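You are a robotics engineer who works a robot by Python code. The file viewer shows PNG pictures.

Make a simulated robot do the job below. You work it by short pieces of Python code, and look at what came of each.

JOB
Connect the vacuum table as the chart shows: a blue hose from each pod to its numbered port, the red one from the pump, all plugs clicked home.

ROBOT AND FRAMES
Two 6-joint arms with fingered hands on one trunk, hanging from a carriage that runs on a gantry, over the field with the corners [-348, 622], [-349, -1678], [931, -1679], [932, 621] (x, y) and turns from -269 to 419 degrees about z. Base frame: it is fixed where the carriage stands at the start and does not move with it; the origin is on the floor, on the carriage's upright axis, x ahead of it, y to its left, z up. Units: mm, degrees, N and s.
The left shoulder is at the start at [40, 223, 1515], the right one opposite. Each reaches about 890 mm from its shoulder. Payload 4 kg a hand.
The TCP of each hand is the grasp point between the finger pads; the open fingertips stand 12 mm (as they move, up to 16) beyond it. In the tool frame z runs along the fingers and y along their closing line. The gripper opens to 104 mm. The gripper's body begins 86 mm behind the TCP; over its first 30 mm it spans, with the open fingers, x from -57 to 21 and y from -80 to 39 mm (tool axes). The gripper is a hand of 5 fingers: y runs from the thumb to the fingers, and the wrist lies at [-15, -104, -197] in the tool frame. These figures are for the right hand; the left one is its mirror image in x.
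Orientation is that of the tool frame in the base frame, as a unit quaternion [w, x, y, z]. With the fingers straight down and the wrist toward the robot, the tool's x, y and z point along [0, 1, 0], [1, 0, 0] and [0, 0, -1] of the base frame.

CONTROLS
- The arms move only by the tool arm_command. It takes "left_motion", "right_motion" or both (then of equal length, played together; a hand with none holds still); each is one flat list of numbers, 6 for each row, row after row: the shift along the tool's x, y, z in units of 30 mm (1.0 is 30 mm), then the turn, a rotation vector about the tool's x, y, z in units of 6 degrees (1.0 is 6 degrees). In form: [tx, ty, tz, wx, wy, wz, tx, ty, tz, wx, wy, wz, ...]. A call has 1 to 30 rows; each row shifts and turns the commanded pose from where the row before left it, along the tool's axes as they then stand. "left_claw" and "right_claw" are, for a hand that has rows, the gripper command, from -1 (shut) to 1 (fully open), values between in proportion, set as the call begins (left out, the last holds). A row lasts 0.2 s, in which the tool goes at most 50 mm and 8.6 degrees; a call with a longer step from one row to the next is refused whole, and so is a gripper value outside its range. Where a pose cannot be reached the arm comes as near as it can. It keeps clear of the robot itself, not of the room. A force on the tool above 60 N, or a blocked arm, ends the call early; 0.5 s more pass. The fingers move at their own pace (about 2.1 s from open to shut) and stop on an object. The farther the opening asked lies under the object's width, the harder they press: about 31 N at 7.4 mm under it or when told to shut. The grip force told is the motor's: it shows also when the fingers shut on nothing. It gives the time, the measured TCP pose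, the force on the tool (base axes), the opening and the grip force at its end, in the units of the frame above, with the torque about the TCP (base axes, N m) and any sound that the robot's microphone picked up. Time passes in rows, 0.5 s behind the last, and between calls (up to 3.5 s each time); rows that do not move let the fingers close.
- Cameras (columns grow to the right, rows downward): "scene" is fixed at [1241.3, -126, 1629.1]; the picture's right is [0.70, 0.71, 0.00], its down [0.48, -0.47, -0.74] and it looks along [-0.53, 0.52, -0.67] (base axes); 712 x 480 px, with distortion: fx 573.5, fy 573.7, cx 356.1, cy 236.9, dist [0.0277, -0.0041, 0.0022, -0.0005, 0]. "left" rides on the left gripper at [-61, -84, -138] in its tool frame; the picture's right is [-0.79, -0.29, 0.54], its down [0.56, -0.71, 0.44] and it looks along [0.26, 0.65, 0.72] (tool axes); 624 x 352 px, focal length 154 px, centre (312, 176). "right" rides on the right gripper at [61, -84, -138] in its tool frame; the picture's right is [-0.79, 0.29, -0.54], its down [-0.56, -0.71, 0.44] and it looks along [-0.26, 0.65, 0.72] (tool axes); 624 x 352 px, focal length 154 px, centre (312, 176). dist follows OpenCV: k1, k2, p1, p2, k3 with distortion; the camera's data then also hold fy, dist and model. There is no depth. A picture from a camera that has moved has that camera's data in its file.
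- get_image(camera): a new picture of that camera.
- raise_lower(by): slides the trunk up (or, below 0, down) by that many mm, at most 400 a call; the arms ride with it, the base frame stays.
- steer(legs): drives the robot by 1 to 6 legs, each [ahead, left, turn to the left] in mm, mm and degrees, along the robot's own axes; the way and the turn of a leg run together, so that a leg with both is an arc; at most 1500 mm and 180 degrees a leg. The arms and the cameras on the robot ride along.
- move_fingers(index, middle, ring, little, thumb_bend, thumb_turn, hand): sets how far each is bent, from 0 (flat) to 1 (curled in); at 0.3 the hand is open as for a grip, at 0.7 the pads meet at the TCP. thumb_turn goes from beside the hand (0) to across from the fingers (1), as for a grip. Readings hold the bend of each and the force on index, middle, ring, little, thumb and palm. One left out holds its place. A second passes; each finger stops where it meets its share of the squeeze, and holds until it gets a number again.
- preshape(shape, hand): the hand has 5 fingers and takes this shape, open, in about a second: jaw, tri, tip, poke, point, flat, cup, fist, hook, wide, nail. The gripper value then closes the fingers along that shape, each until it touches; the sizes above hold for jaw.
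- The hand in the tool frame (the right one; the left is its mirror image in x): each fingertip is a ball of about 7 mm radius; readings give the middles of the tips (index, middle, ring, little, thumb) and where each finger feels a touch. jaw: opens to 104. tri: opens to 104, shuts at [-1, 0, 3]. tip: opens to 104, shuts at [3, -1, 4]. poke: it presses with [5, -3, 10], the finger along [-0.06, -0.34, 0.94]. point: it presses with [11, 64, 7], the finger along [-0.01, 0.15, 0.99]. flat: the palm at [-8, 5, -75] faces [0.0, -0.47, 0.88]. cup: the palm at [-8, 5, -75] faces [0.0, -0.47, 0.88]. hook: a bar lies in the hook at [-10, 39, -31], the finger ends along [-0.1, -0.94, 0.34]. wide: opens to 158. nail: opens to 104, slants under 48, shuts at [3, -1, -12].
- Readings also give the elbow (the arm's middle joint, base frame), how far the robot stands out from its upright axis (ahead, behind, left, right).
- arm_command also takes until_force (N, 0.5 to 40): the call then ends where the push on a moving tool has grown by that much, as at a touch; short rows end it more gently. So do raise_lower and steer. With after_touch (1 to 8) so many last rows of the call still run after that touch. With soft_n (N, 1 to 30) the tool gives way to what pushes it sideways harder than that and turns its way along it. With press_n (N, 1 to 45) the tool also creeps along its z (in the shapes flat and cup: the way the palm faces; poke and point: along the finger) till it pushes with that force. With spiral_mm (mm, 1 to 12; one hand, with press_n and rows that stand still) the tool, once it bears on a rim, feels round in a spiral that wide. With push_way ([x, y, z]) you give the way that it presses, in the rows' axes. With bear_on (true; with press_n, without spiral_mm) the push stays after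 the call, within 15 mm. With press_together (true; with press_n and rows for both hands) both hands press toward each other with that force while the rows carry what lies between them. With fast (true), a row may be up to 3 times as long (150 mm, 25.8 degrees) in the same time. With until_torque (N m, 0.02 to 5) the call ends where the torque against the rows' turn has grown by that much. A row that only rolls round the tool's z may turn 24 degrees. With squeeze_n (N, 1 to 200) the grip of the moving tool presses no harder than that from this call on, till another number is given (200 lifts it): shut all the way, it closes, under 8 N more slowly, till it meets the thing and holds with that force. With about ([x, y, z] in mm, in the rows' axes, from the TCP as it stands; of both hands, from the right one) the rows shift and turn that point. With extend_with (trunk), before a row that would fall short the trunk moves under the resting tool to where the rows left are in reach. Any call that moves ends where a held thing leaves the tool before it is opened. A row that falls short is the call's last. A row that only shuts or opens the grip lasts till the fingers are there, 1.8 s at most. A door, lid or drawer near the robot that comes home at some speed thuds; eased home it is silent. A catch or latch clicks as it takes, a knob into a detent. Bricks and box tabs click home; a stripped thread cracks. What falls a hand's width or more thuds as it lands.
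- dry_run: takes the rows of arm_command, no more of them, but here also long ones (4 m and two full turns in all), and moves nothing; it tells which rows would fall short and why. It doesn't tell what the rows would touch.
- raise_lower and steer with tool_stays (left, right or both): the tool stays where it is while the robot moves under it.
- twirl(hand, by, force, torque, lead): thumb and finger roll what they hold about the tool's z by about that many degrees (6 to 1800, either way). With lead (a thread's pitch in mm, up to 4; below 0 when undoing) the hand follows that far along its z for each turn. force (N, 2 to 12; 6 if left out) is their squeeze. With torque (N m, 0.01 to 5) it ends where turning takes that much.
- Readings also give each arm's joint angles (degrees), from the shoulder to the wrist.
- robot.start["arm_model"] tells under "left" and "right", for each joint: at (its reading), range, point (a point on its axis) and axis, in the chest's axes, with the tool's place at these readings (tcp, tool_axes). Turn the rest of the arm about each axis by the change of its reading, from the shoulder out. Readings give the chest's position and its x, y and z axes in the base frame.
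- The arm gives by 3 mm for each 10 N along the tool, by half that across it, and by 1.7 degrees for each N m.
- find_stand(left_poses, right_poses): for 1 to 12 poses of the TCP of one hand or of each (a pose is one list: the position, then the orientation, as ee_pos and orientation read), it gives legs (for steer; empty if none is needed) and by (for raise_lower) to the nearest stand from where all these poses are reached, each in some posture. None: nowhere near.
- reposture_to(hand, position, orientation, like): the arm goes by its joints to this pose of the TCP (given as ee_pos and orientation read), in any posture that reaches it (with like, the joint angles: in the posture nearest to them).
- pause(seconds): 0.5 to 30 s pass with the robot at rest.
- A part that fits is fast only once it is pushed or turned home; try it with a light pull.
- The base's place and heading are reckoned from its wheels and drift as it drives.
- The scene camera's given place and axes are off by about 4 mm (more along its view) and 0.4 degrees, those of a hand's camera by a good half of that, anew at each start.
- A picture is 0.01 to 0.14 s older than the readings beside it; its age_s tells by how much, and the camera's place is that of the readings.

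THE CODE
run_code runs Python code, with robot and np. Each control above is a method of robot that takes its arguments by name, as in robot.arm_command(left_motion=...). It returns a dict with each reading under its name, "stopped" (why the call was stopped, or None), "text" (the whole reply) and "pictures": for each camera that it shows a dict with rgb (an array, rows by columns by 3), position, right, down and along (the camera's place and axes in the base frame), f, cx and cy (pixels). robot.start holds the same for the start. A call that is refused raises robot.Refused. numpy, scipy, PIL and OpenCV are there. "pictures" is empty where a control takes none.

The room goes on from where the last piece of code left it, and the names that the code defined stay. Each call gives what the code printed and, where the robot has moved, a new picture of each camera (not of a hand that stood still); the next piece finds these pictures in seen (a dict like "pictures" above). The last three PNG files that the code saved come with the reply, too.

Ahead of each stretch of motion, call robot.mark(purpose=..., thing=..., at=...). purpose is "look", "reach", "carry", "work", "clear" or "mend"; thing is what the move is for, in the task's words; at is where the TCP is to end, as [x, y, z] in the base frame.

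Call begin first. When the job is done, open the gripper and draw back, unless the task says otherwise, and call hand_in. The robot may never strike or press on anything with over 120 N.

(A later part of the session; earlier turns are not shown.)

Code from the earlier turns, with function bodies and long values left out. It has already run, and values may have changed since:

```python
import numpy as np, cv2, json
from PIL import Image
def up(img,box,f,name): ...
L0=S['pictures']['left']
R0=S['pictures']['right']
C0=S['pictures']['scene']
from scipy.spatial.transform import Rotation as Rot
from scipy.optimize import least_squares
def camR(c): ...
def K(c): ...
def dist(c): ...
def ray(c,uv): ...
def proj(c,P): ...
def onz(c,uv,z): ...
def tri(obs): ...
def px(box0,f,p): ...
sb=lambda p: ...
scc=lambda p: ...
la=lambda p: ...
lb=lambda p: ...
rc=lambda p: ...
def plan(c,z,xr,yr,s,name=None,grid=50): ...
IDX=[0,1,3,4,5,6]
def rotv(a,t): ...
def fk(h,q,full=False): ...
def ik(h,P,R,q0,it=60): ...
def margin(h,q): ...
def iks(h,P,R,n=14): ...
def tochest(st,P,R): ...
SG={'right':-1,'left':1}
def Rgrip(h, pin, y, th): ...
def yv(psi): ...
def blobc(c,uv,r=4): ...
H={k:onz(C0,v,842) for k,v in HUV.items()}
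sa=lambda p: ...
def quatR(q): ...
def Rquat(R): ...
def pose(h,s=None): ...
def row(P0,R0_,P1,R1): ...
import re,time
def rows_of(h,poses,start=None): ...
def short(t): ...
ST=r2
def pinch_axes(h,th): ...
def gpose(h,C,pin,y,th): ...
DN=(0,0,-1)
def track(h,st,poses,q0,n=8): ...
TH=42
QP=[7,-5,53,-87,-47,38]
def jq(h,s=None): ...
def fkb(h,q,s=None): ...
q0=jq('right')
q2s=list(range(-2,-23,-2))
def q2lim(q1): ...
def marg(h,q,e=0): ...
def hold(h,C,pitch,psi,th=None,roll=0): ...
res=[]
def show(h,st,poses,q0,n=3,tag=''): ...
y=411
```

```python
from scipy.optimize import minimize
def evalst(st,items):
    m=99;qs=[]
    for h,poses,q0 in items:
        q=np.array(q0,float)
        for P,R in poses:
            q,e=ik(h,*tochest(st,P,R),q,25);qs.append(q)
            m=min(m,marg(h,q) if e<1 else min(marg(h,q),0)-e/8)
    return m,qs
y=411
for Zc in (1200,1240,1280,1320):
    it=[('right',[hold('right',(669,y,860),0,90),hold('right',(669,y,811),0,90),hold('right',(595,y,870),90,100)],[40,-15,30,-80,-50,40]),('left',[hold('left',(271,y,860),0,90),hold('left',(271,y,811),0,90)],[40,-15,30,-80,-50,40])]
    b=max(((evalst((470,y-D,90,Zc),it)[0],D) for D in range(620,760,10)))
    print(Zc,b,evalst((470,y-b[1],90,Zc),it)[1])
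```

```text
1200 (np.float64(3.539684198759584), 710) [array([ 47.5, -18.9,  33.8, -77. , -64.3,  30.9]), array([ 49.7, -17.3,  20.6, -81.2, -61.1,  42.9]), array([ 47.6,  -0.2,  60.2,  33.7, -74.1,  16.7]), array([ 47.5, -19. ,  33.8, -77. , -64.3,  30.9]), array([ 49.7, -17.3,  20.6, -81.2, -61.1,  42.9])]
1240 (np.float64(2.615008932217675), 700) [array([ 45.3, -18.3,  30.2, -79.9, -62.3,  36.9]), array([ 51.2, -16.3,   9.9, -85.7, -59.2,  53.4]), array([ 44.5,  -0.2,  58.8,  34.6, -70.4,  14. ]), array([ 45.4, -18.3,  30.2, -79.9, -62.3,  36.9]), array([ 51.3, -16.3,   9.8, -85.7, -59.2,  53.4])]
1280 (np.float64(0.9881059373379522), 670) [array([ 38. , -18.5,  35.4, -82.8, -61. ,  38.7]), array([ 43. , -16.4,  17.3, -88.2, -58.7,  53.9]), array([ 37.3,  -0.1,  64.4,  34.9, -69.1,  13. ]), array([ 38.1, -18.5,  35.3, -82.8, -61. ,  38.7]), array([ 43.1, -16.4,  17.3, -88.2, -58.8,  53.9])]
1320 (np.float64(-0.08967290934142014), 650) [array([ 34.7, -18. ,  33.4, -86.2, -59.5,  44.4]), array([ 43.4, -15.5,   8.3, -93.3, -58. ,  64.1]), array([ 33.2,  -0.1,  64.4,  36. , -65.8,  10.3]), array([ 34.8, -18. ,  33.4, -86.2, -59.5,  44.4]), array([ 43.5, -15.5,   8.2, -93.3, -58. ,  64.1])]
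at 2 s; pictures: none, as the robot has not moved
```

```python
from scipy.interpolate import PchipInterpolator
LOG=[]
def upd(r):
    global ST
    ST=r;LOG.append(r);return r
def brief(r,hs=('left','right')):
    print('t',r['time_s'],'stopped:',r['stopped'],'| base',r['robot x, y, heading'],'chest',r['chest position'])
    for h in hs:
        print(' ',h,'pos',r[h+'_ee_pos'],'F',r[h+'_contact_force'],'M',r[h+'_moment'],'w',r[h+'_gripper_width'],'grip',r[h+'_grasp_force'],'ff',r[h+'_finger forces'],'q',np.array(r[h+'_joint angles'])[IDX])
    known=('time_s','left_','right_','trunk travel','robot x','stands out','chest ')
    for l in r['text'].split('\n'):
        if not l.startswith(known) or 'touch' in l: print('   >',l)
def stand(s=None):
    s=s or ST;c=s['chest position'];A=s['chest axes'];return (c[0],c[1],float(np.degrees(np.arctan2(A[0][1],A[0][0]))),c[2])
def fromchest(st,p,r):
    Rz=rotv([0,0,1],st[2]);return Rz@p+np.array([st[0],st[1],st[3]]),Rz@r
def rebase(P,st_from,st_to=None): return fromchest(st_to or stand(),*tochest(st_from,*P))
def ang(R0_,R1): return np.degrees(np.linalg.norm(Rot.from_matrix(R0_.T@R1).as_rotvec()))
def curve(start,wps,v,w):
    ps=[start]+list(wps)
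    c=np.array([max(np.linalg.norm(b[0]-a[0])/v,ang(a[1],b[1])/w,1e-3) for a,b in zip(ps[:-1],ps[1:])])
    s=np.r_[0,np.cumsum(c)];P=PchipInterpolator(s,np.array([p[0] for p in ps]))
    def f(t):
        x=t*s[-1];i=min(np.searchsorted(s,x,side='right')-1,len(c)-1);u=(x-s[i])/c[i]
        return P(x),ps[i][1]@Rot.from_rotvec(u*Rot.from_matrix(ps[i][1].T@ps[i+1][1]).as_rotvec()).as_matrix()
    return f,s[-1]
def mkrows(W,v=36,w=7.4,n=None,tail=0):
    cv={h:curve(pose(h),wps,v,w) for h,wps in W.items() if wps}
    T=max([c[1] for c in cv.values()]+[0.1]);N=n or (int(np.ceil(T))+(1 if T>1 else 0))
    while True:
        wt=np.ones(N)
        if N>=3: wt[0]=wt[-1]=0.5
        ts=np.cumsum(wt)/wt.sum();out={};ok=True
        for h in W:
            rows=rows_of(h,[cv[h][0](t) for t in ts]) if h in cv else [0.]*(6*N)
            a=np.array(rows).reshape(-1,6)
            if np.linalg.norm(a[:,:3],axis=1).max()*30>49 or np.linalg.norm(a[:,3:],axis=1).max()*6>8.5: ok=False
            out[h+'_motion']=rows+[0.]*(6*tail)
        if ok:return out
        N+=1
def move(W,v=36,w=7.4,n=None,tail=0,check=True,quiet=False,**kw):
    rows=mkrows(W,v,w,n,tail)
    if check:
        t=robot.dry_run(**rows)['text']
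        if 'fall short' in t and 'no row' not in t.lower(): raise RuntimeError(short(t))
    r=upd(robot.arm_command(**rows,**kw))
    if not quiet: brief(r,list(W))
    return r
def claw(w): return float(2*w/104-1)
ZC=1330
S1=(380,411-625,90,ZC);S2=(520,411-625,82,ZC)
Rh=rebase(hold('right',(669,411,880),0,90),S1);Lh=rebase(hold('left',(271,410,880),0,90),S2)
q,e=ik('right',*tochest(stand(),*Rh),QP);print(Rh[0],q,e,marg('right',q))
ql,e=ik('left',*tochest(stand(),*Lh),QP);print(Lh[0],ql,e,marg('left',ql))
print(robot.dry_run(left_motion=rows_of('left',[(pose('left')[0]+[10,0,0],pose('left')[1])]))['text'])
robot.mark(purpose='reach',thing='red hose plug',at=[669,411,880])
brief(upd(robot.reposture_to(hand='right',position=Rh[0].tolist(),orientation=Rquat(Rh[1]),like=[q[0],q[1],0,q[2],q[3],q[4],q[5]])))
```

```text
[ 624.8 -289.  1069.9] [ 25.  -11.7  54.6 -75.6 -55.2  29.5] 1.9651860883739392e-05 2.751591546362407
[ 583.2  331.3 1069.9] [ 20.8  -9.2  61.9 -72.5 -61.3  29.3] 0.04520849575989604 4.15134451730821
every row is in reach
left fingertips at the last pose, as now bent (base frame): [[404.0, 446.0, 1044.0], [343.0, 467.0, 1089.0], [340.0, 483.0, 1097.0], [337.0, 499.0, 1103.0], [288.0, 457.0, 1045.0]]
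t 7.0 stopped: None | base [-1.1, 1.1, -0.2] chest [0.4, -1.0, 1514.9]
  left pos [337.2, 457.7, 1048.0] F [-1.2, -0.4, 0.6] M [0.01, -0.01, 0.02] w 104.0 grip 0.1 ff [0.0, 0.1, 0.0, 0.0, 0.0, 0.0] q [-44.8  63.6 116.3  14.4 -30.7  50.9]
  right pos [624.5, -288.6, 1069.7] F [-0.1, -0.9, 0.9] M [0.0, 0.01, 0.03] w 104.2 grip 0.2 ff [0.1, 0.1, 0.0, 0.0, 0.2, 0.1] q [ 25.1 -11.6  54.3 -75.8 -55.1  29.7]
at 7 s; pictures: scene, right, left
```

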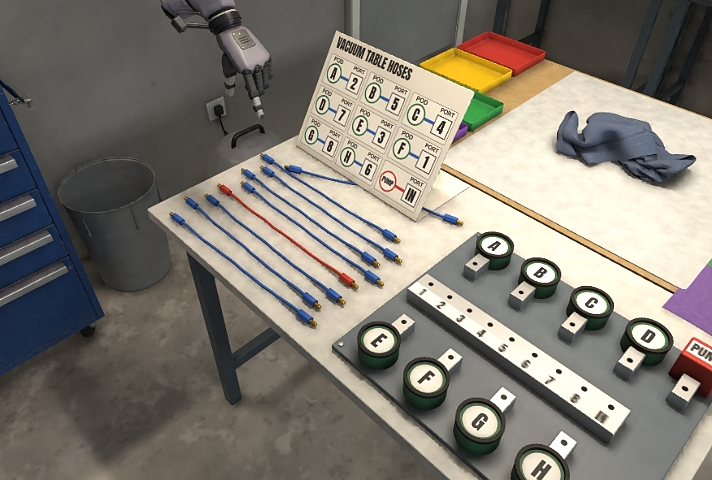

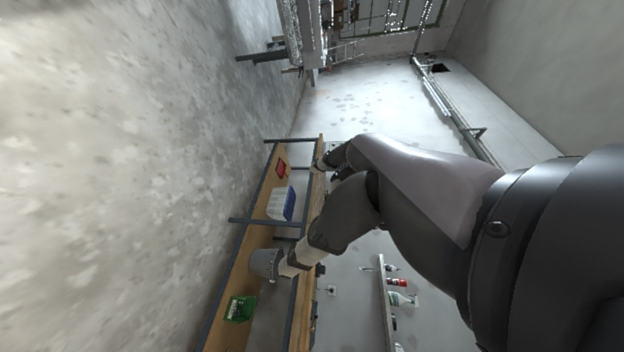

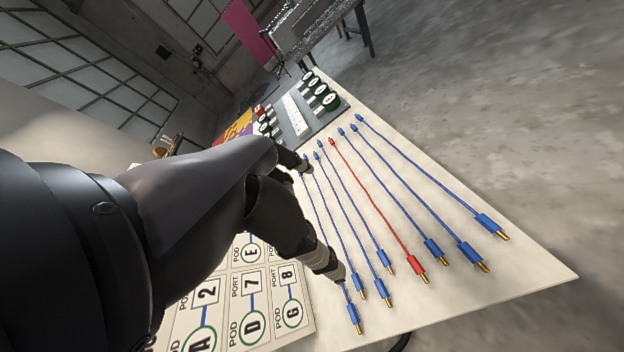

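```python
t=track('left',stand(),[pose('left'),Lh],jq('left'),8);print(t)
robot.mark(purpose='reach',thing='red hose plug',at=[271,410,880])
r=move({'left':[Lh],'right':[]},left_claw=claw(30),right_claw=claw(30))
for h in('left','right'):print(r[h+'_fingertips'],r[h+'_bend'])
```

```text
[[-45.7  64.8 116.1  13.4 -29.9  53.    0. ]
 [-28.9  44.7 118.6  15.2 -51.2  29.7   0. ]
 [-17.6  28.8 116.7   5.1 -63.   17.6   0. ]
 [ -9.2  16.2 112.1  -8.  -67.3   9.6   0. ]
 [ -2.5   6.7 105.4 -21.6 -66.7   6.    0. ]
 [  3.2  -0.1  96.9 -34.9 -64.    7.    0. ]
 [  8.5  -4.6  87.  -48.1 -61.4  11.9   0. ]
 [ 14.2  -7.5  75.4 -60.7 -60.3  19.7   0. ]
 [ 20.8  -9.2  61.9 -72.5 -61.3  29.3   0. ]]
t 9.3 stopped: None | base [-1.1, 1.1, -0.2] chest [0.3, -0.9, 1514.9]
  left pos [584.7, 331.1, 1071.1] F [-0.3, 0.8, -0.7] M [0.01, -0.03, 0.02] w 30.1 grip 0.1 ff [0.0, 0.0, 0.0, 0.0, 0.1, 0.1] q [ 21.2  -9.3  61.1 -72.9 -61.3  29.6]
  right pos [624.3, -288.5, 1069.7] F [-0.7, -0.1, 0.7] M [0.0, 0.02, -0.05] w 31.1 grip 0.0 ff [0.0, 0.0, 0.1, 0.0, 0.0, 0.0] q [ 25.1 -11.6  54.3 -75.7 -55.1  29.6]
   > left joints allow a turn about the tool's z of: [120.0, -50.0]
   > right joints allow a turn about the tool's z of: [40.0, -100.0]
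[[-7.0, 20.6, 4.6], [9.9, -3.5, -46.6], [25.6, -6.6, -55.2], [43.3, -9.9, -62.0], [-0.1, -23.5, 3.2]] [0.59, 0.93, 0.95, 0.96, 0.58, 1.0]
[[7.6, 21.9, 4.2], [-9.4, -4.0, -47.0], [-25.7, -6.8, -55.0], [-42.4, -10.0, -61.9], [-0.6, -22.4, 3.2]] [0.59, 0.93, 0.95, 0.96, 0.58, 1.0]
at 9 s; pictures: scene, right, left
```

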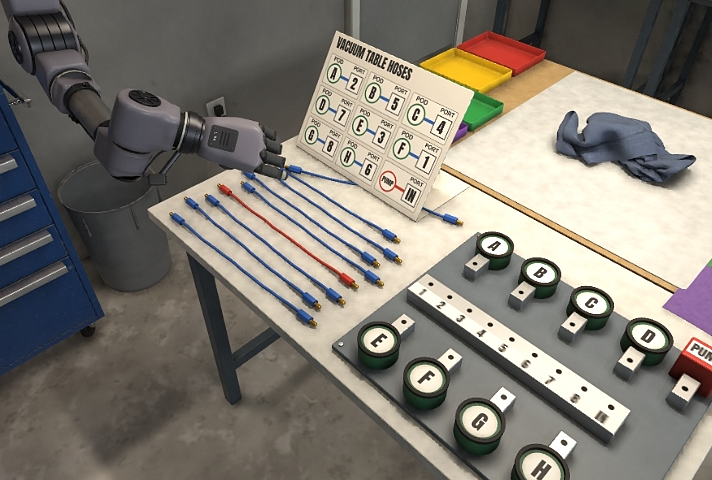

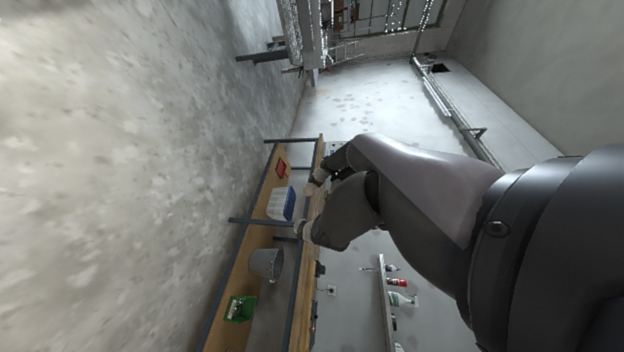

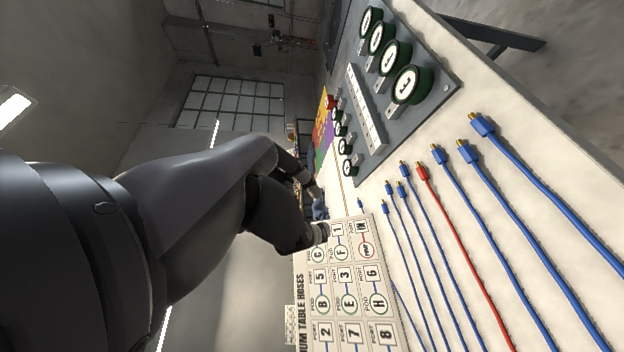

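```python
print({k:list(v.keys()) for k,v in seen.items()})
def draw(c,pts,box,f,name,col=(0,255,0),lines=()):
    x0,y0,x1,y1=box
    im=np.ascontiguousarray(cv2.resize(c['rgb'][y0:y1,x0:x1],None,fx=f,fy=f,interpolation=cv2.INTER_CUBIC))
    tp=lambda P:tuple(int(round(a)) for a in (proj(c,P)-[x0,y0]+.5)*f-.5)
    for P in pts: cv2.circle(im,tp(P),3,col,-1)
    for a,b in lines: cv2.line(im,tp(a),tp(b),(255,0,255),1)
    if name: Image.fromarray(im).save(name)
    return im
def tips(h,s=None):
    s=s or ST;P,R=pose(h,s);return P+np.array(s[h+'_fingertips'])@R.T
c=seen['scene']
draw(c,list(tips('left'))+[seen['left']['position']],(80,70,310,210),6,'a.png')
up(seen['left']['rgb'],(330,180,470,352),7,'b.png')
draw(seen['left'],list(tips('left')),(240,130,380,270),7,'c.png')
print(seen['left']['position'],tips('left'))
```

```text
{'scene': ['position', 'right', 'down', 'along', 'f', 'cx', 'cy', 'fy', 'dist', 'model', 'age_s', 'rgb'], 'right': ['position', 'right', 'down', 'along', 'f', 'cx', 'cy', 'age_s', 'rgb'], 'left': ['position', 'right', 'down', 'along', 'f', 'cx', 'cy', 'age_s', 'rgb']}
[ 537.4  167.3 1104.2] [[ 605.9  335.8 1066.1]
 [ 583.3  301.8 1108.8]
 [ 576.6  304.3 1125.5]
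 [ 568.9  309.2 1142.4]
 [ 562.1  327.  1065.2]]
at 9 s; pictures: a.png, b.png, c.png
```

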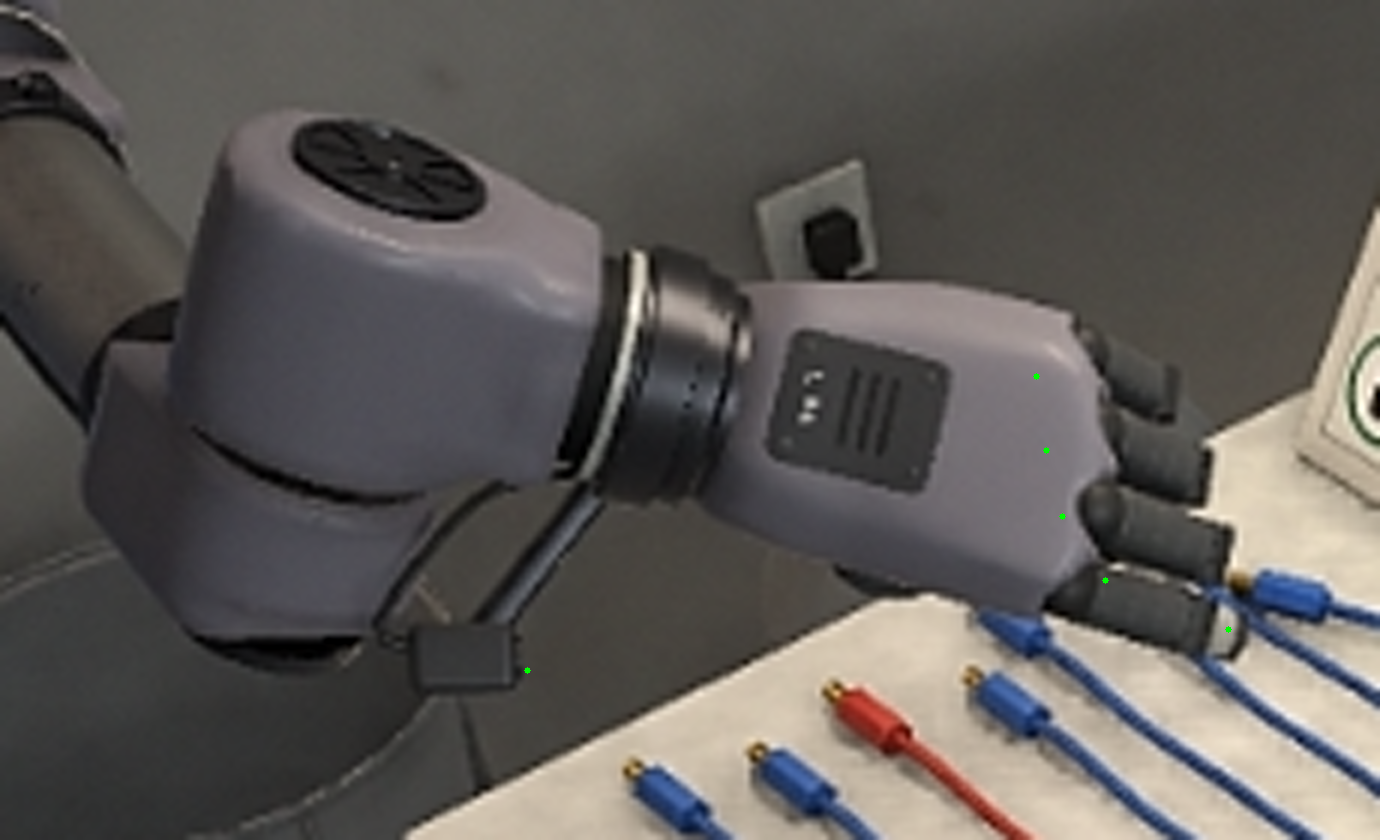

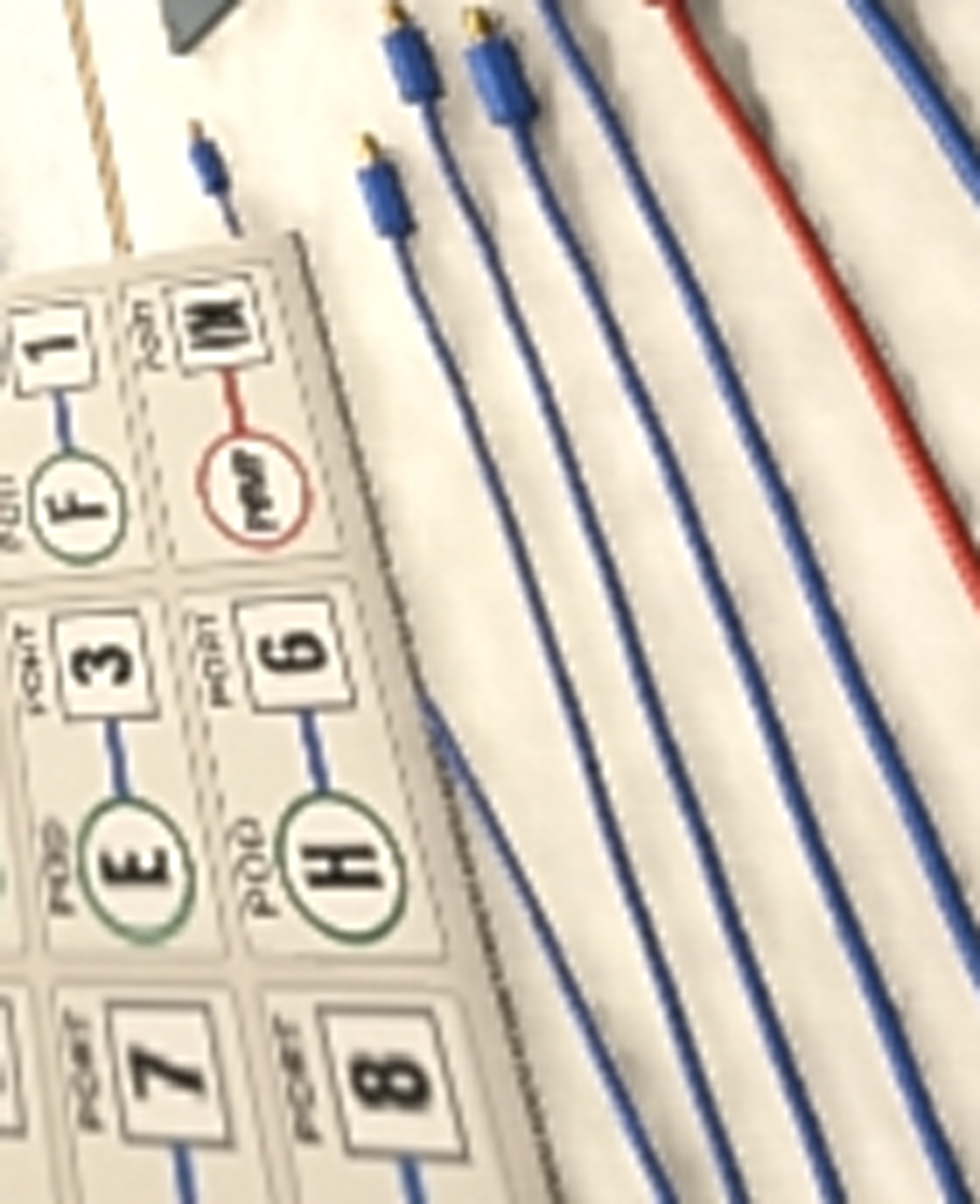

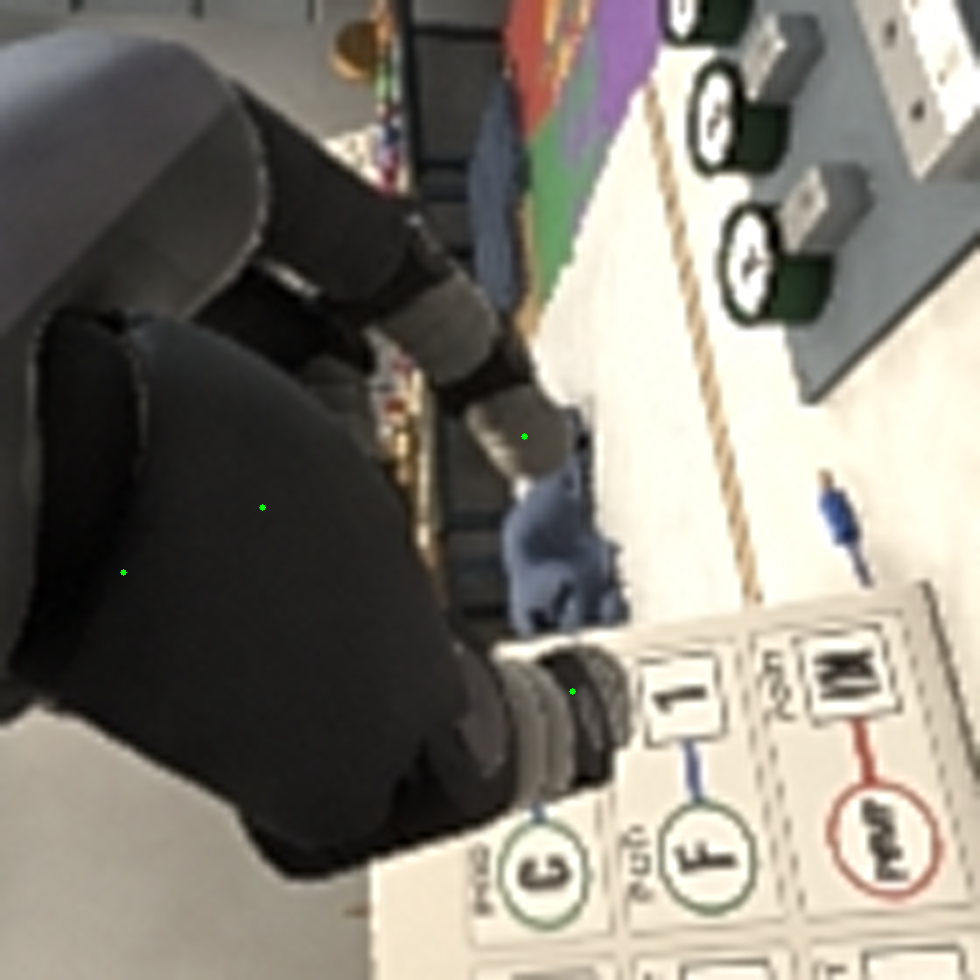

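```python
def jbase(h,q,st):
    p,r,pts,axs=fk(h,q,True);Rz=rotv([0,0,1],st[2]);return pts@Rz.T+np.array([st[0],st[1],st[3]]),axs@Rz.T
pts,axs=jbase('left',jq('left'),stand());print(pts,axs[4]*100)
s6=lambda p:px((80,70),6,p)
for uv in [(390,168),(275,630)]:
    f=lambda t:proj(c,pts[4]+axs[4]*t[0])-np.array(s6(uv))
    o=least_squares(f,[0.]);print(o.x,o.fun)
draw(c,[pts[4]+axs[4]*t for t in (-110,-62,0,45,62,110)]+[pts[3],pts[5]],(20,40,310,210),4.5,'a.png')
for h,st,C in (('right',S1,(669,411,811)),('left',S2,(271,410,811))):
    q,e=ik(h,*tochest(st,*hold(h,C,0,90)),QP);pts,axs=jbase(h,q,st);print(h,q,pts[2:],axs[4]*100)
```

```text
[[  40.3  151.4 1514.9]
 [  40.3  222.1 1514.9]
 [ 191.3  166.5 1209.2]
 [ 284.8  154.5 1166.9]
 [ 501.8  164.7 1195.7]
 [ 528.7  206.2 1171.5]] [-14.9 -42.5 -89.3]
[-36.4] [0. 0.]
[92.6] [-1.2 -0.3]
right [ 28.3  -9.2  36.2 -84.5 -51.2  47.9] [[ 547.7   13.6 1045.2]
 [ 532.1   89.1  976.4]
 [ 516.7  305.1  942.6]
 [ 554.   337.4  918.3]] [18.9 44.  87.8]
left [ 23.   -7.2  45.5 -78.9 -56.8  45.2] [[ 369.6   10.1 1027.4]
 [ 392.    88.2  963.5]
 [ 423.4  304.1  942.6]
 [ 386.1  336.5  918.3]] [ 22.3 -40.8 -88.6]
at 9 s; pictures: a.png
```

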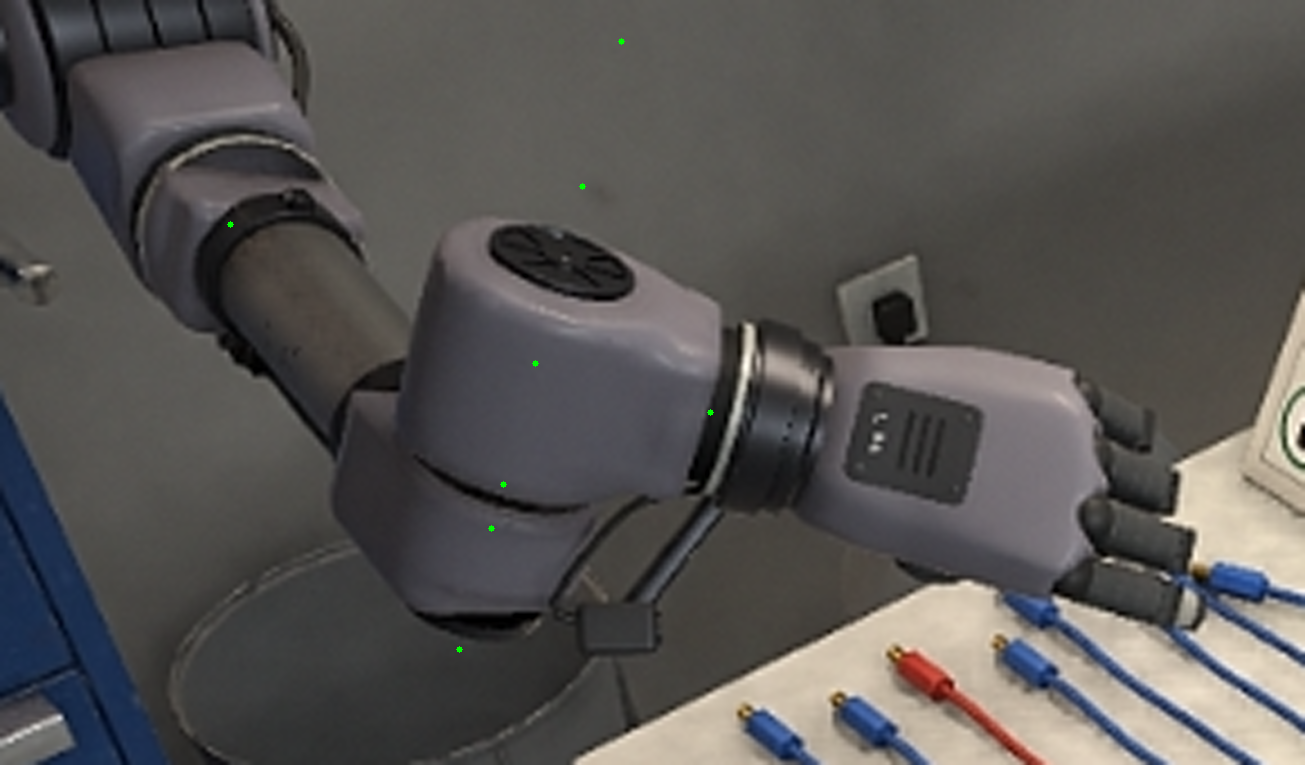

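```python
def leg(to,fr=None):
    fr=fr or stand();d=rotv([0,0,1],-fr[2])[:2,:2]@(np.array(to[:2])-np.array(fr[:2]));a=to[2]-fr[2];t=np.radians(a)
    if abs(t)>1e-3:
        V=np.array([[np.sin(t),np.cos(t)-1],[1-np.cos(t),np.sin(t)]])/t;d=np.linalg.solve(V,d)
    return [float(d[0]),float(d[1]),float(a)]
PC={'right':np.array([3.3,-0.7,3.7]),'left':np.array([-3.3,-0.7,3.7])};SK=12.5
print(leg(S1))
robot.mark(purpose='reach',thing='red hose plug',at=[669,411,880])
brief(upd(robot.steer(legs=[leg(S1)])));print(stand())
```

```text
[130.84733402201488, -465.5840312620074, 90.0]
t 13.6 stopped: None | base [377.8, -204.1, 91.7] chest [378.5, -203.5, 1515.6]
  left pos [33.3, 371.5, 1070.6] F [-0.2, -0.6, 0.2] M [0.01, -0.03, 0.04] w 31.2 grip 0.1 ff [0.0, 0.0, 0.1, 0.0, 0.1, 0.0] q [ 21.2  -9.2  61.3 -72.7 -61.2  29.4]
  right pos [651.7, 427.8, 1069.3] F [0.2, -0.2, -0.8] M [0.02, 0.0, 0.03] w 31.1 grip 0.0 ff [0.0, 0.0, 0.1, 0.0, 0.0, 0.0] q [ 25.1 -11.6  54.3 -75.7 -55.2  29.6]
   > cut short: leg 1
(378.5, -203.5, 91.48980146565769, 1515.6)
at 14 s; pictures: scene, right, left
```

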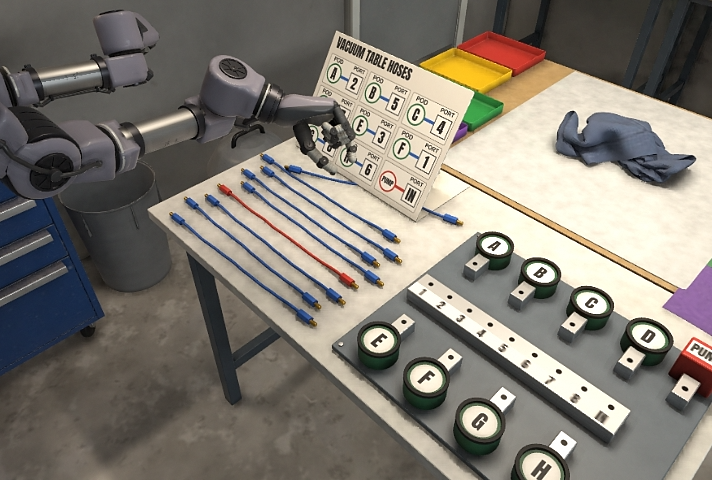

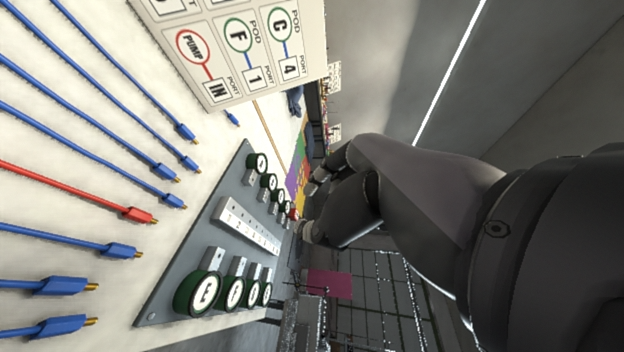

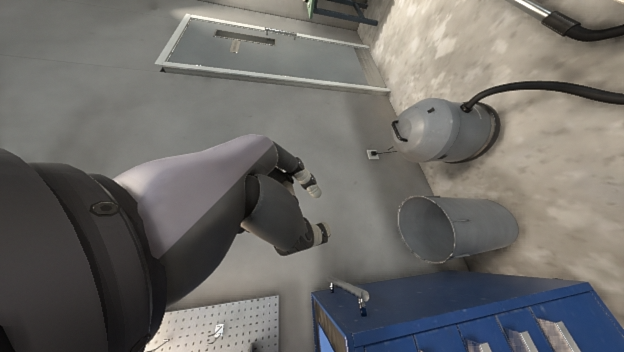

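```python
c=seen['scene']
draw(c,list(tips('right'))+[seen['right']['position']],(220,80,380,200),8,'a.png')
plan(seen['right'],810,(560,900),(250,740),2.4,'b.png')
PIC={'s1':seen}
```

```text
at 14 s; pictures: a.png, b.png
```

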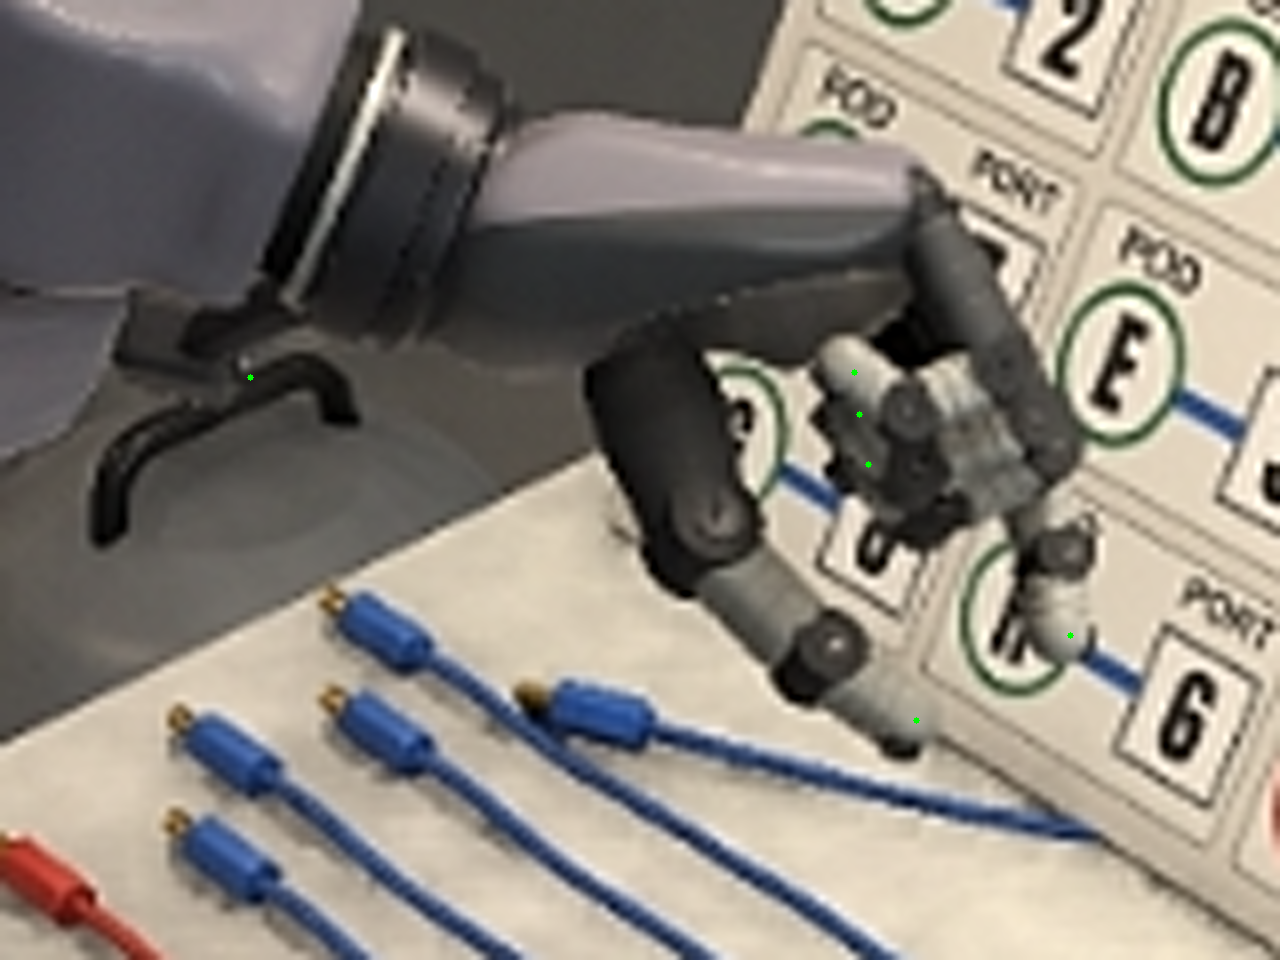

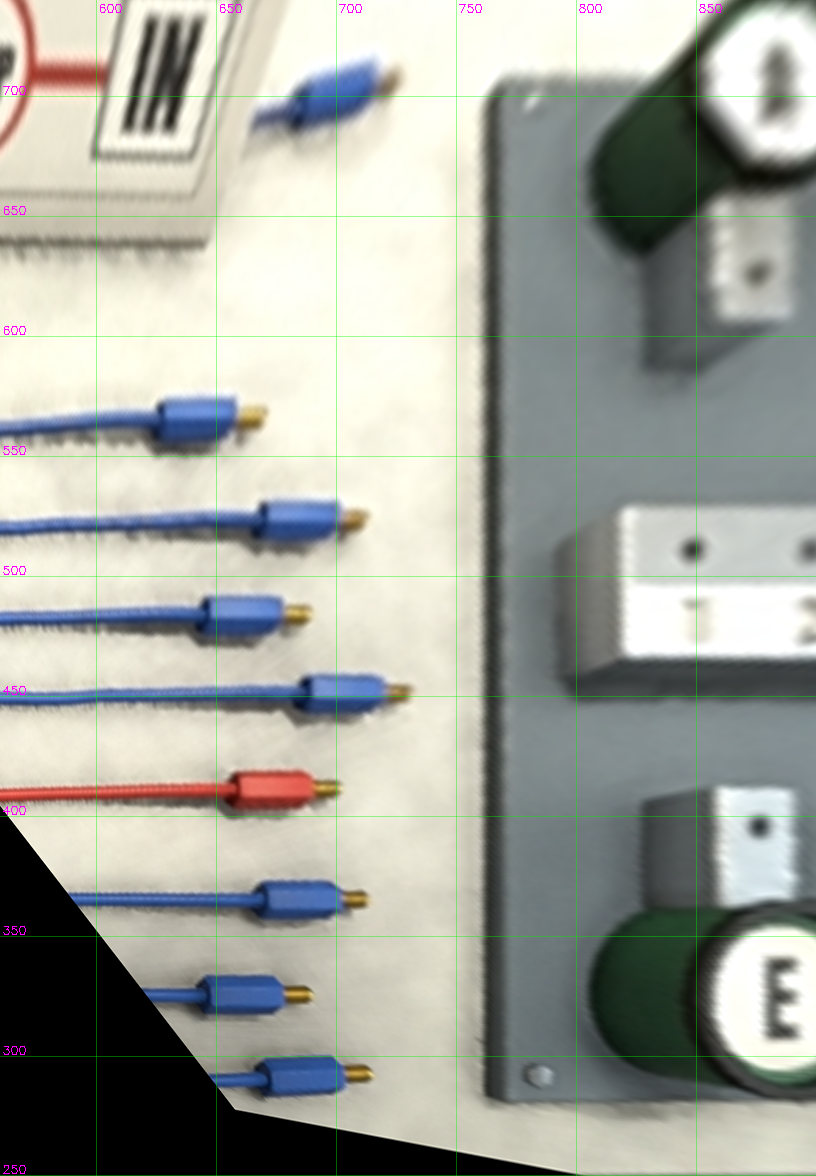

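```python
P,R=pose('right')
for n,uv,x in [('little tip',(848,368),-42.4),('little DIP',(908,405),-45),('little PIP',(985,360),-49),('ring DIP',(920,460),-27),('ring PIP',(1025,405),-29),('mid DIP',(925,520),-9.5),('mid PIP',(1050,455),-10),('idx tip',(1055,628),7.6),('idx DIP',(1060,548),8.5),('thumb tip',(900,715),-0.6),('thumb IP',(825,655),0),('thumb MCP',(710,525),0)]:
    o,d=ray(c,px((220,80),8,(uv[0]+12,uv[1]+6)));o=R.T@(o-P);d=R.T@d;print(n,o+d*(x-o[0])/d[0])
robot.mark(purpose='reach',thing='red hose plug',at=[652,428,884])
brief(upd(robot.raise_lower(by=float(ZC-stand()[3]))))
```

```text
little tip [-42.4  -9.2 -59.7]
little DIP [-45.   -3.6 -47. ]
little PIP [-49.   14.5 -46.5]
ring DIP [-27.    0.3 -38.2]
ring PIP [-29.   26.3 -36.8]
mid DIP [ -9.5   1.7 -28.7]
mid PIP [-10.   34.1 -27. ]
idx tip [ 7.6 21.5  3.8]
idx DIP [  8.5  33.1 -10.4]
thumb tip [ -0.6 -23.2   2.9]
thumb IP [  0. -30. -16.]
thumb MCP [  0.  -36.1 -51.4]
t 16.4 stopped: None | base [378.0, -204.1, 91.7] chest [378.4, -203.1, 1330.3]
  left pos [32.6, 373.6, 886.0] F [0.7, -0.2, -0.2] M [-0.02, -0.02, 0.01] w 31.2 grip 0.1 ff [0.0, 0.0, 0.0, 0.0, 0.1, 0.0] q [ 21.2  -9.2  61.1 -72.7 -61.1  29.6]
  right pos [652.9, 427.4, 884.7] F [-0.1, -0.3, -0.7] M [0.0, 0.02, 0.0] w 31.1 grip 0.0 ff [0.0, 0.0, 0.0, 0.0, 0.1, 0.0] q [ 25.1 -11.6  54.2 -75.7 -55.1  29.6]
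at 16 s; pictures: scene, right, left
```

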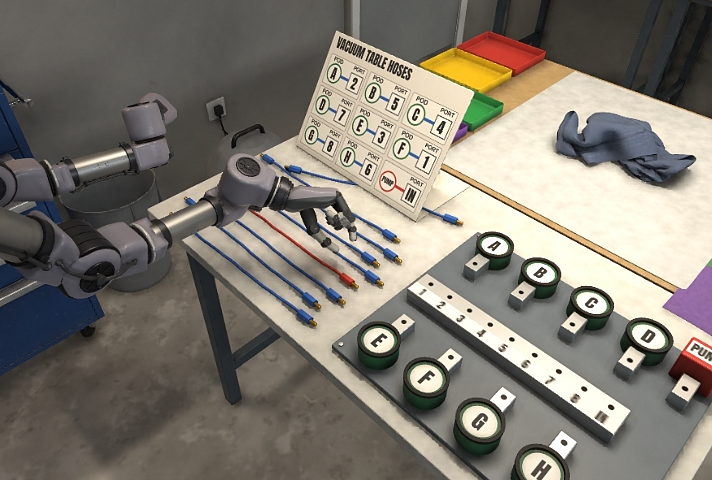

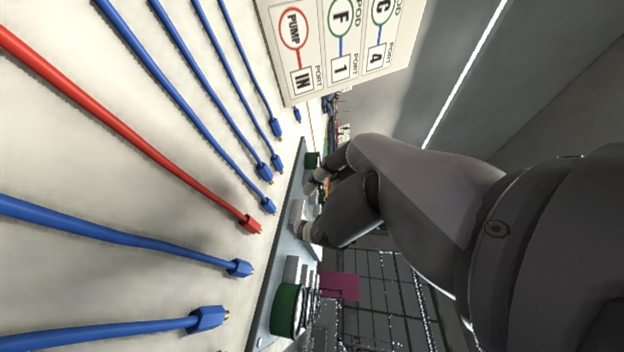

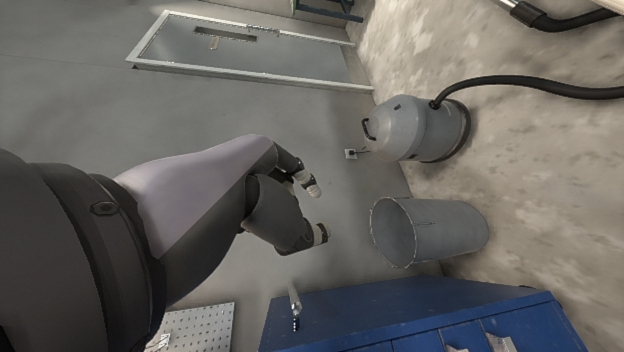

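```python
PIC['s2']=seen
def crop(c,P,r,f):
    u,v=proj(c,P);x0=int(round(u))-r;y0=int(round(v))-r
    im=cv2.copyMakeBorder(c['rgb'],400,400,400,400,cv2.BORDER_CONSTANT)
    x0=int(np.clip(x0,-390,c['rgb'].shape[1]+300-2*r));y0=int(np.clip(y0,-390,c['rgb'].shape[0]+300-2*r))
    im=np.ascontiguousarray(cv2.resize(im[y0+400:y0+400+2*r,x0+400:x0+400+2*r],None,fx=f,fy=f,interpolation=cv2.INTER_CUBIC))
    return im,(x0,y0)
PL=dict(L=30.,R=8.,pl=14.,pr=3.4)
def basis(a):
    a=np.array(a,float);a/=np.linalg.norm(a);u=np.cross(a,[0,0,1.]) if abs(a[2])<.8 else np.cross(a,[0,1.,0]);u/=np.linalg.norm(u);return a,u,np.cross(u,a)
def plugpts(C,a,roll=0,n=6,u0=None):
    a,u,v=basis(a)
    if u0 is not None: u=u0-a*(a@u0);u/=np.linalg.norm(u);v=np.cross(u,a)
    t=np.radians(roll)+np.arange(n)*2*np.pi/n;ring=np.outer(np.cos(t),u)+np.outer(np.sin(t),v)
    t=np.arange(12)*np.pi/6;r2=np.outer(np.cos(t),u)+np.outer(np.sin(t),v)
    C=np.array(C,float);h=PL['L']/2
    return np.vstack([C-a*h+ring*PL['R'],C+a*h+ring*PL['R']]),np.vstack([C+a*h+r2*PL['pr'],C+a*(h+PL['pl'])+r2*PL['pr']])
def overlay(c,C,a,roll=0,r=22,f=14,extra=(),ctr=None):
    im,o=crop(c,C if ctr is None else ctr,r,f);b,p=plugpts(C,a,roll)
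    tp=lambda P:np.round((proj(c,P)-o+.5)*f-.5).astype(np.int32)
    cv2.polylines(im,[cv2.convexHull(tp(b))],True,(0,255,0),1);cv2.polylines(im,[cv2.convexHull(tp(p))],True,(255,0,255),1)
    for P in extra: cv2.circle(im,tuple(int(x) for x in tp(P)),3,(0,255,255),-1)
    return im
def save(ims,name='a.png',cols=3):
    h=max(i.shape[0] for i in ims);w=max(i.shape[1] for i in ims);ims=[cv2.copyMakeBorder(i,0,h-i.shape[0],0,w-i.shape[1],0) for i in ims]
    cols=min(cols,len(ims))
    while len(ims)%cols: ims.append(np.zeros_like(ims[0]))
    Image.fromarray(np.vstack([np.hstack(ims[i:i+cols]) for i in range(0,len(ims),cols)])).save(name)
save([overlay(PIC['s1']['right'],(673,411,810),(1,0,0),f=10),overlay(PIC['s2']['right'],(673,411,810),(1,0,0),f=10),overlay(C0,(673,411,810),(1,0,0),f=10),
      overlay(PIC['s1']['right'],(686,292,810),(1,0,0),r=36,f=6),overlay(PIC['s2']['right'],(661,326,810),(1,0,0),r=36,f=6),overlay(PIC['s2']['right'],(685,365,810),(1,0,0),f=10),
      overlay(L0,(266.4,410,810),(-1,0,0),f=10),overlay(L0,(253.3,326.8,810),(-1,0,0),f=10),overlay(R0,(673,412,810),(1,0,0),r=36,f=6)])
```

```text
at 16 s; pictures: a.png
```

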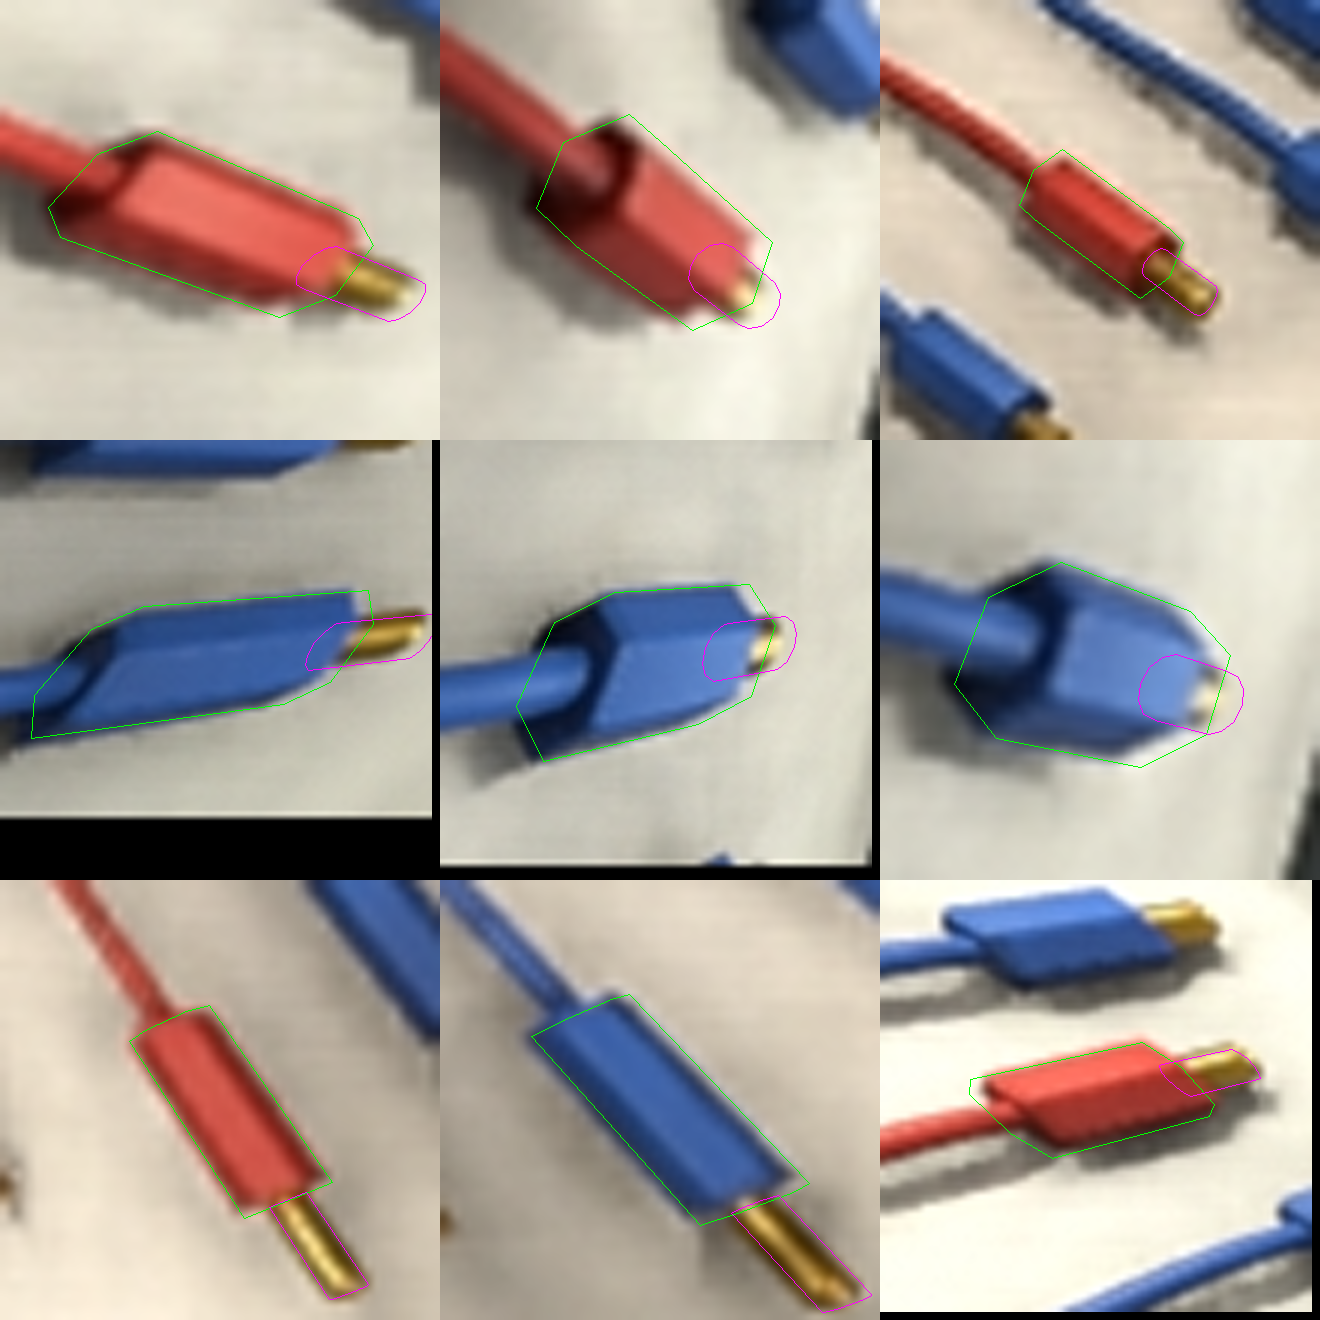

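```python
PL=dict(L=28.5,R=8.,pl=14.5,pr=3.0)
def pinch(h,s=None):
    P,R=pose(h,s);return P+R@PC[h]
def shift(h,d,s=None):
    P,R=pose(h,s);return (P+np.array(d,float),R)
def lin(h,ds):
    R=pose(h)[1];return [float(x) for d in ds for x in list(R.T@np.array(d,float)/30)+[0,0,0]]
robot.mark(purpose='reach',thing='red hose plug',at=[668,411,811])
move({'right':[hold('right',(668,411,850),0,90),hold('right',(668,411,819),0,90)]},v=24)
print(pinch('right'))
r=upd(robot.arm_command(right_motion=lin('right',[(0,0,-2)]*6+[(0,0,0.6)]),until_force=2.5,after_touch=1));brief(r,['right']);print(pinch('right'),tips('right'))
```

```text
t 17.8 stopped: None | base [378.0, -204.1, 91.7] chest [378.3, -203.2, 1330.3]
  right pos [666.0, 411.8, 824.4] F [-0.1, -0.4, -0.1] M [-0.01, 0.02, 0.0] w 31.1 grip 0.0 ff [0.0, 0.1, 0.0, 0.0, 0.0, 0.1] q [ 24.4  -8.8  44.1 -81.2 -52.5  43.7]
   > right joints allow a turn about the tool's z of: [30.0, -100.0]
[666.5 411.8 819.4]
t 19.8 stopped: stopped in row 7 (right hand): the force on the tool changed by as much as was asked; the commanded pose now lies on the row's line, as far along as the tool got | base [378.0, -204.1, 91.7] chest [378.4, -203.1, 1330.3]
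  right pos [665.0, 412.3, 814.1] F [-0.1, 0.6, 1.5] M [-0.07, -0.01, -0.03] w 29.5 grip 0.1 ff [0.1, 0.0, 0.1, 0.0, 1.6, 0.0] q [ 25.4  -8.5  40.7 -82.6 -52.   46.5]
   > right_touch: [-, -, -, -, [2.7, -26.3, 12.4]]
   > right joints allow a turn about the tool's z of: [30.0, -100.0]
   > stopped in row 7 (right hand): the force on the tool changed by as much as was asked; the commanded pose now lies on the row's line, as far along as the tool got
[665.5 412.3 809.1] [[666.3 435.3 809.3]
 [635.8 406.5 851.9]
 [640.2 400.2 868.6]
 [646.2 393.8 883.7]
 [664.4 390.2 808.8]]
at 20 s; pictures: scene, right
```

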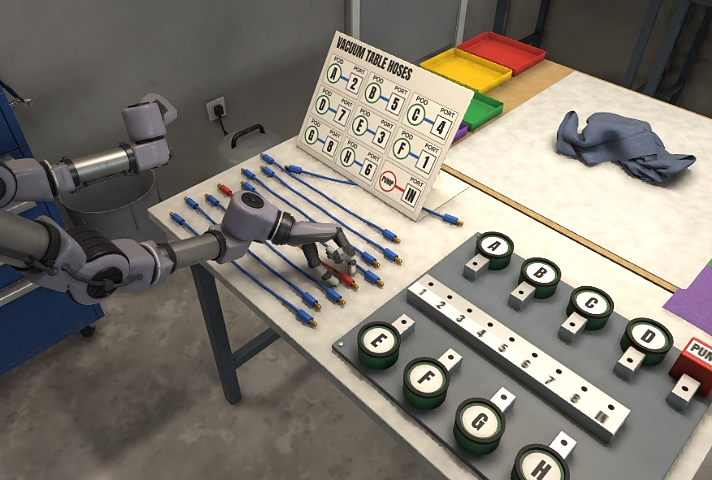

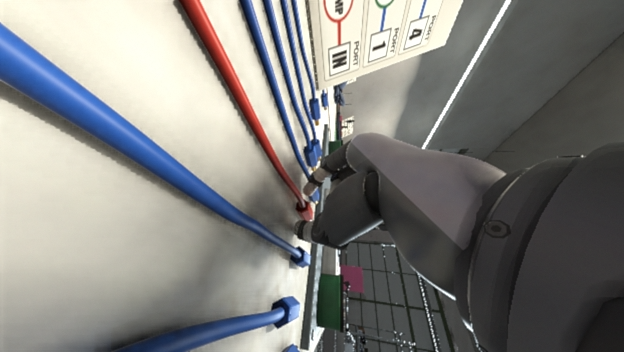

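```python
PIC['s3']=seen
save([overlay(seen['right'],(672,411,808.5),(1,0,0),r=32,f=10,extra=tips('right')[[0,4]]),overlay(seen['scene'],(673,411,810),(1,0,0),r=32,f=10,extra=tips('right')[[0,4]])])
```

```text
at 20 s; pictures: a.png
```

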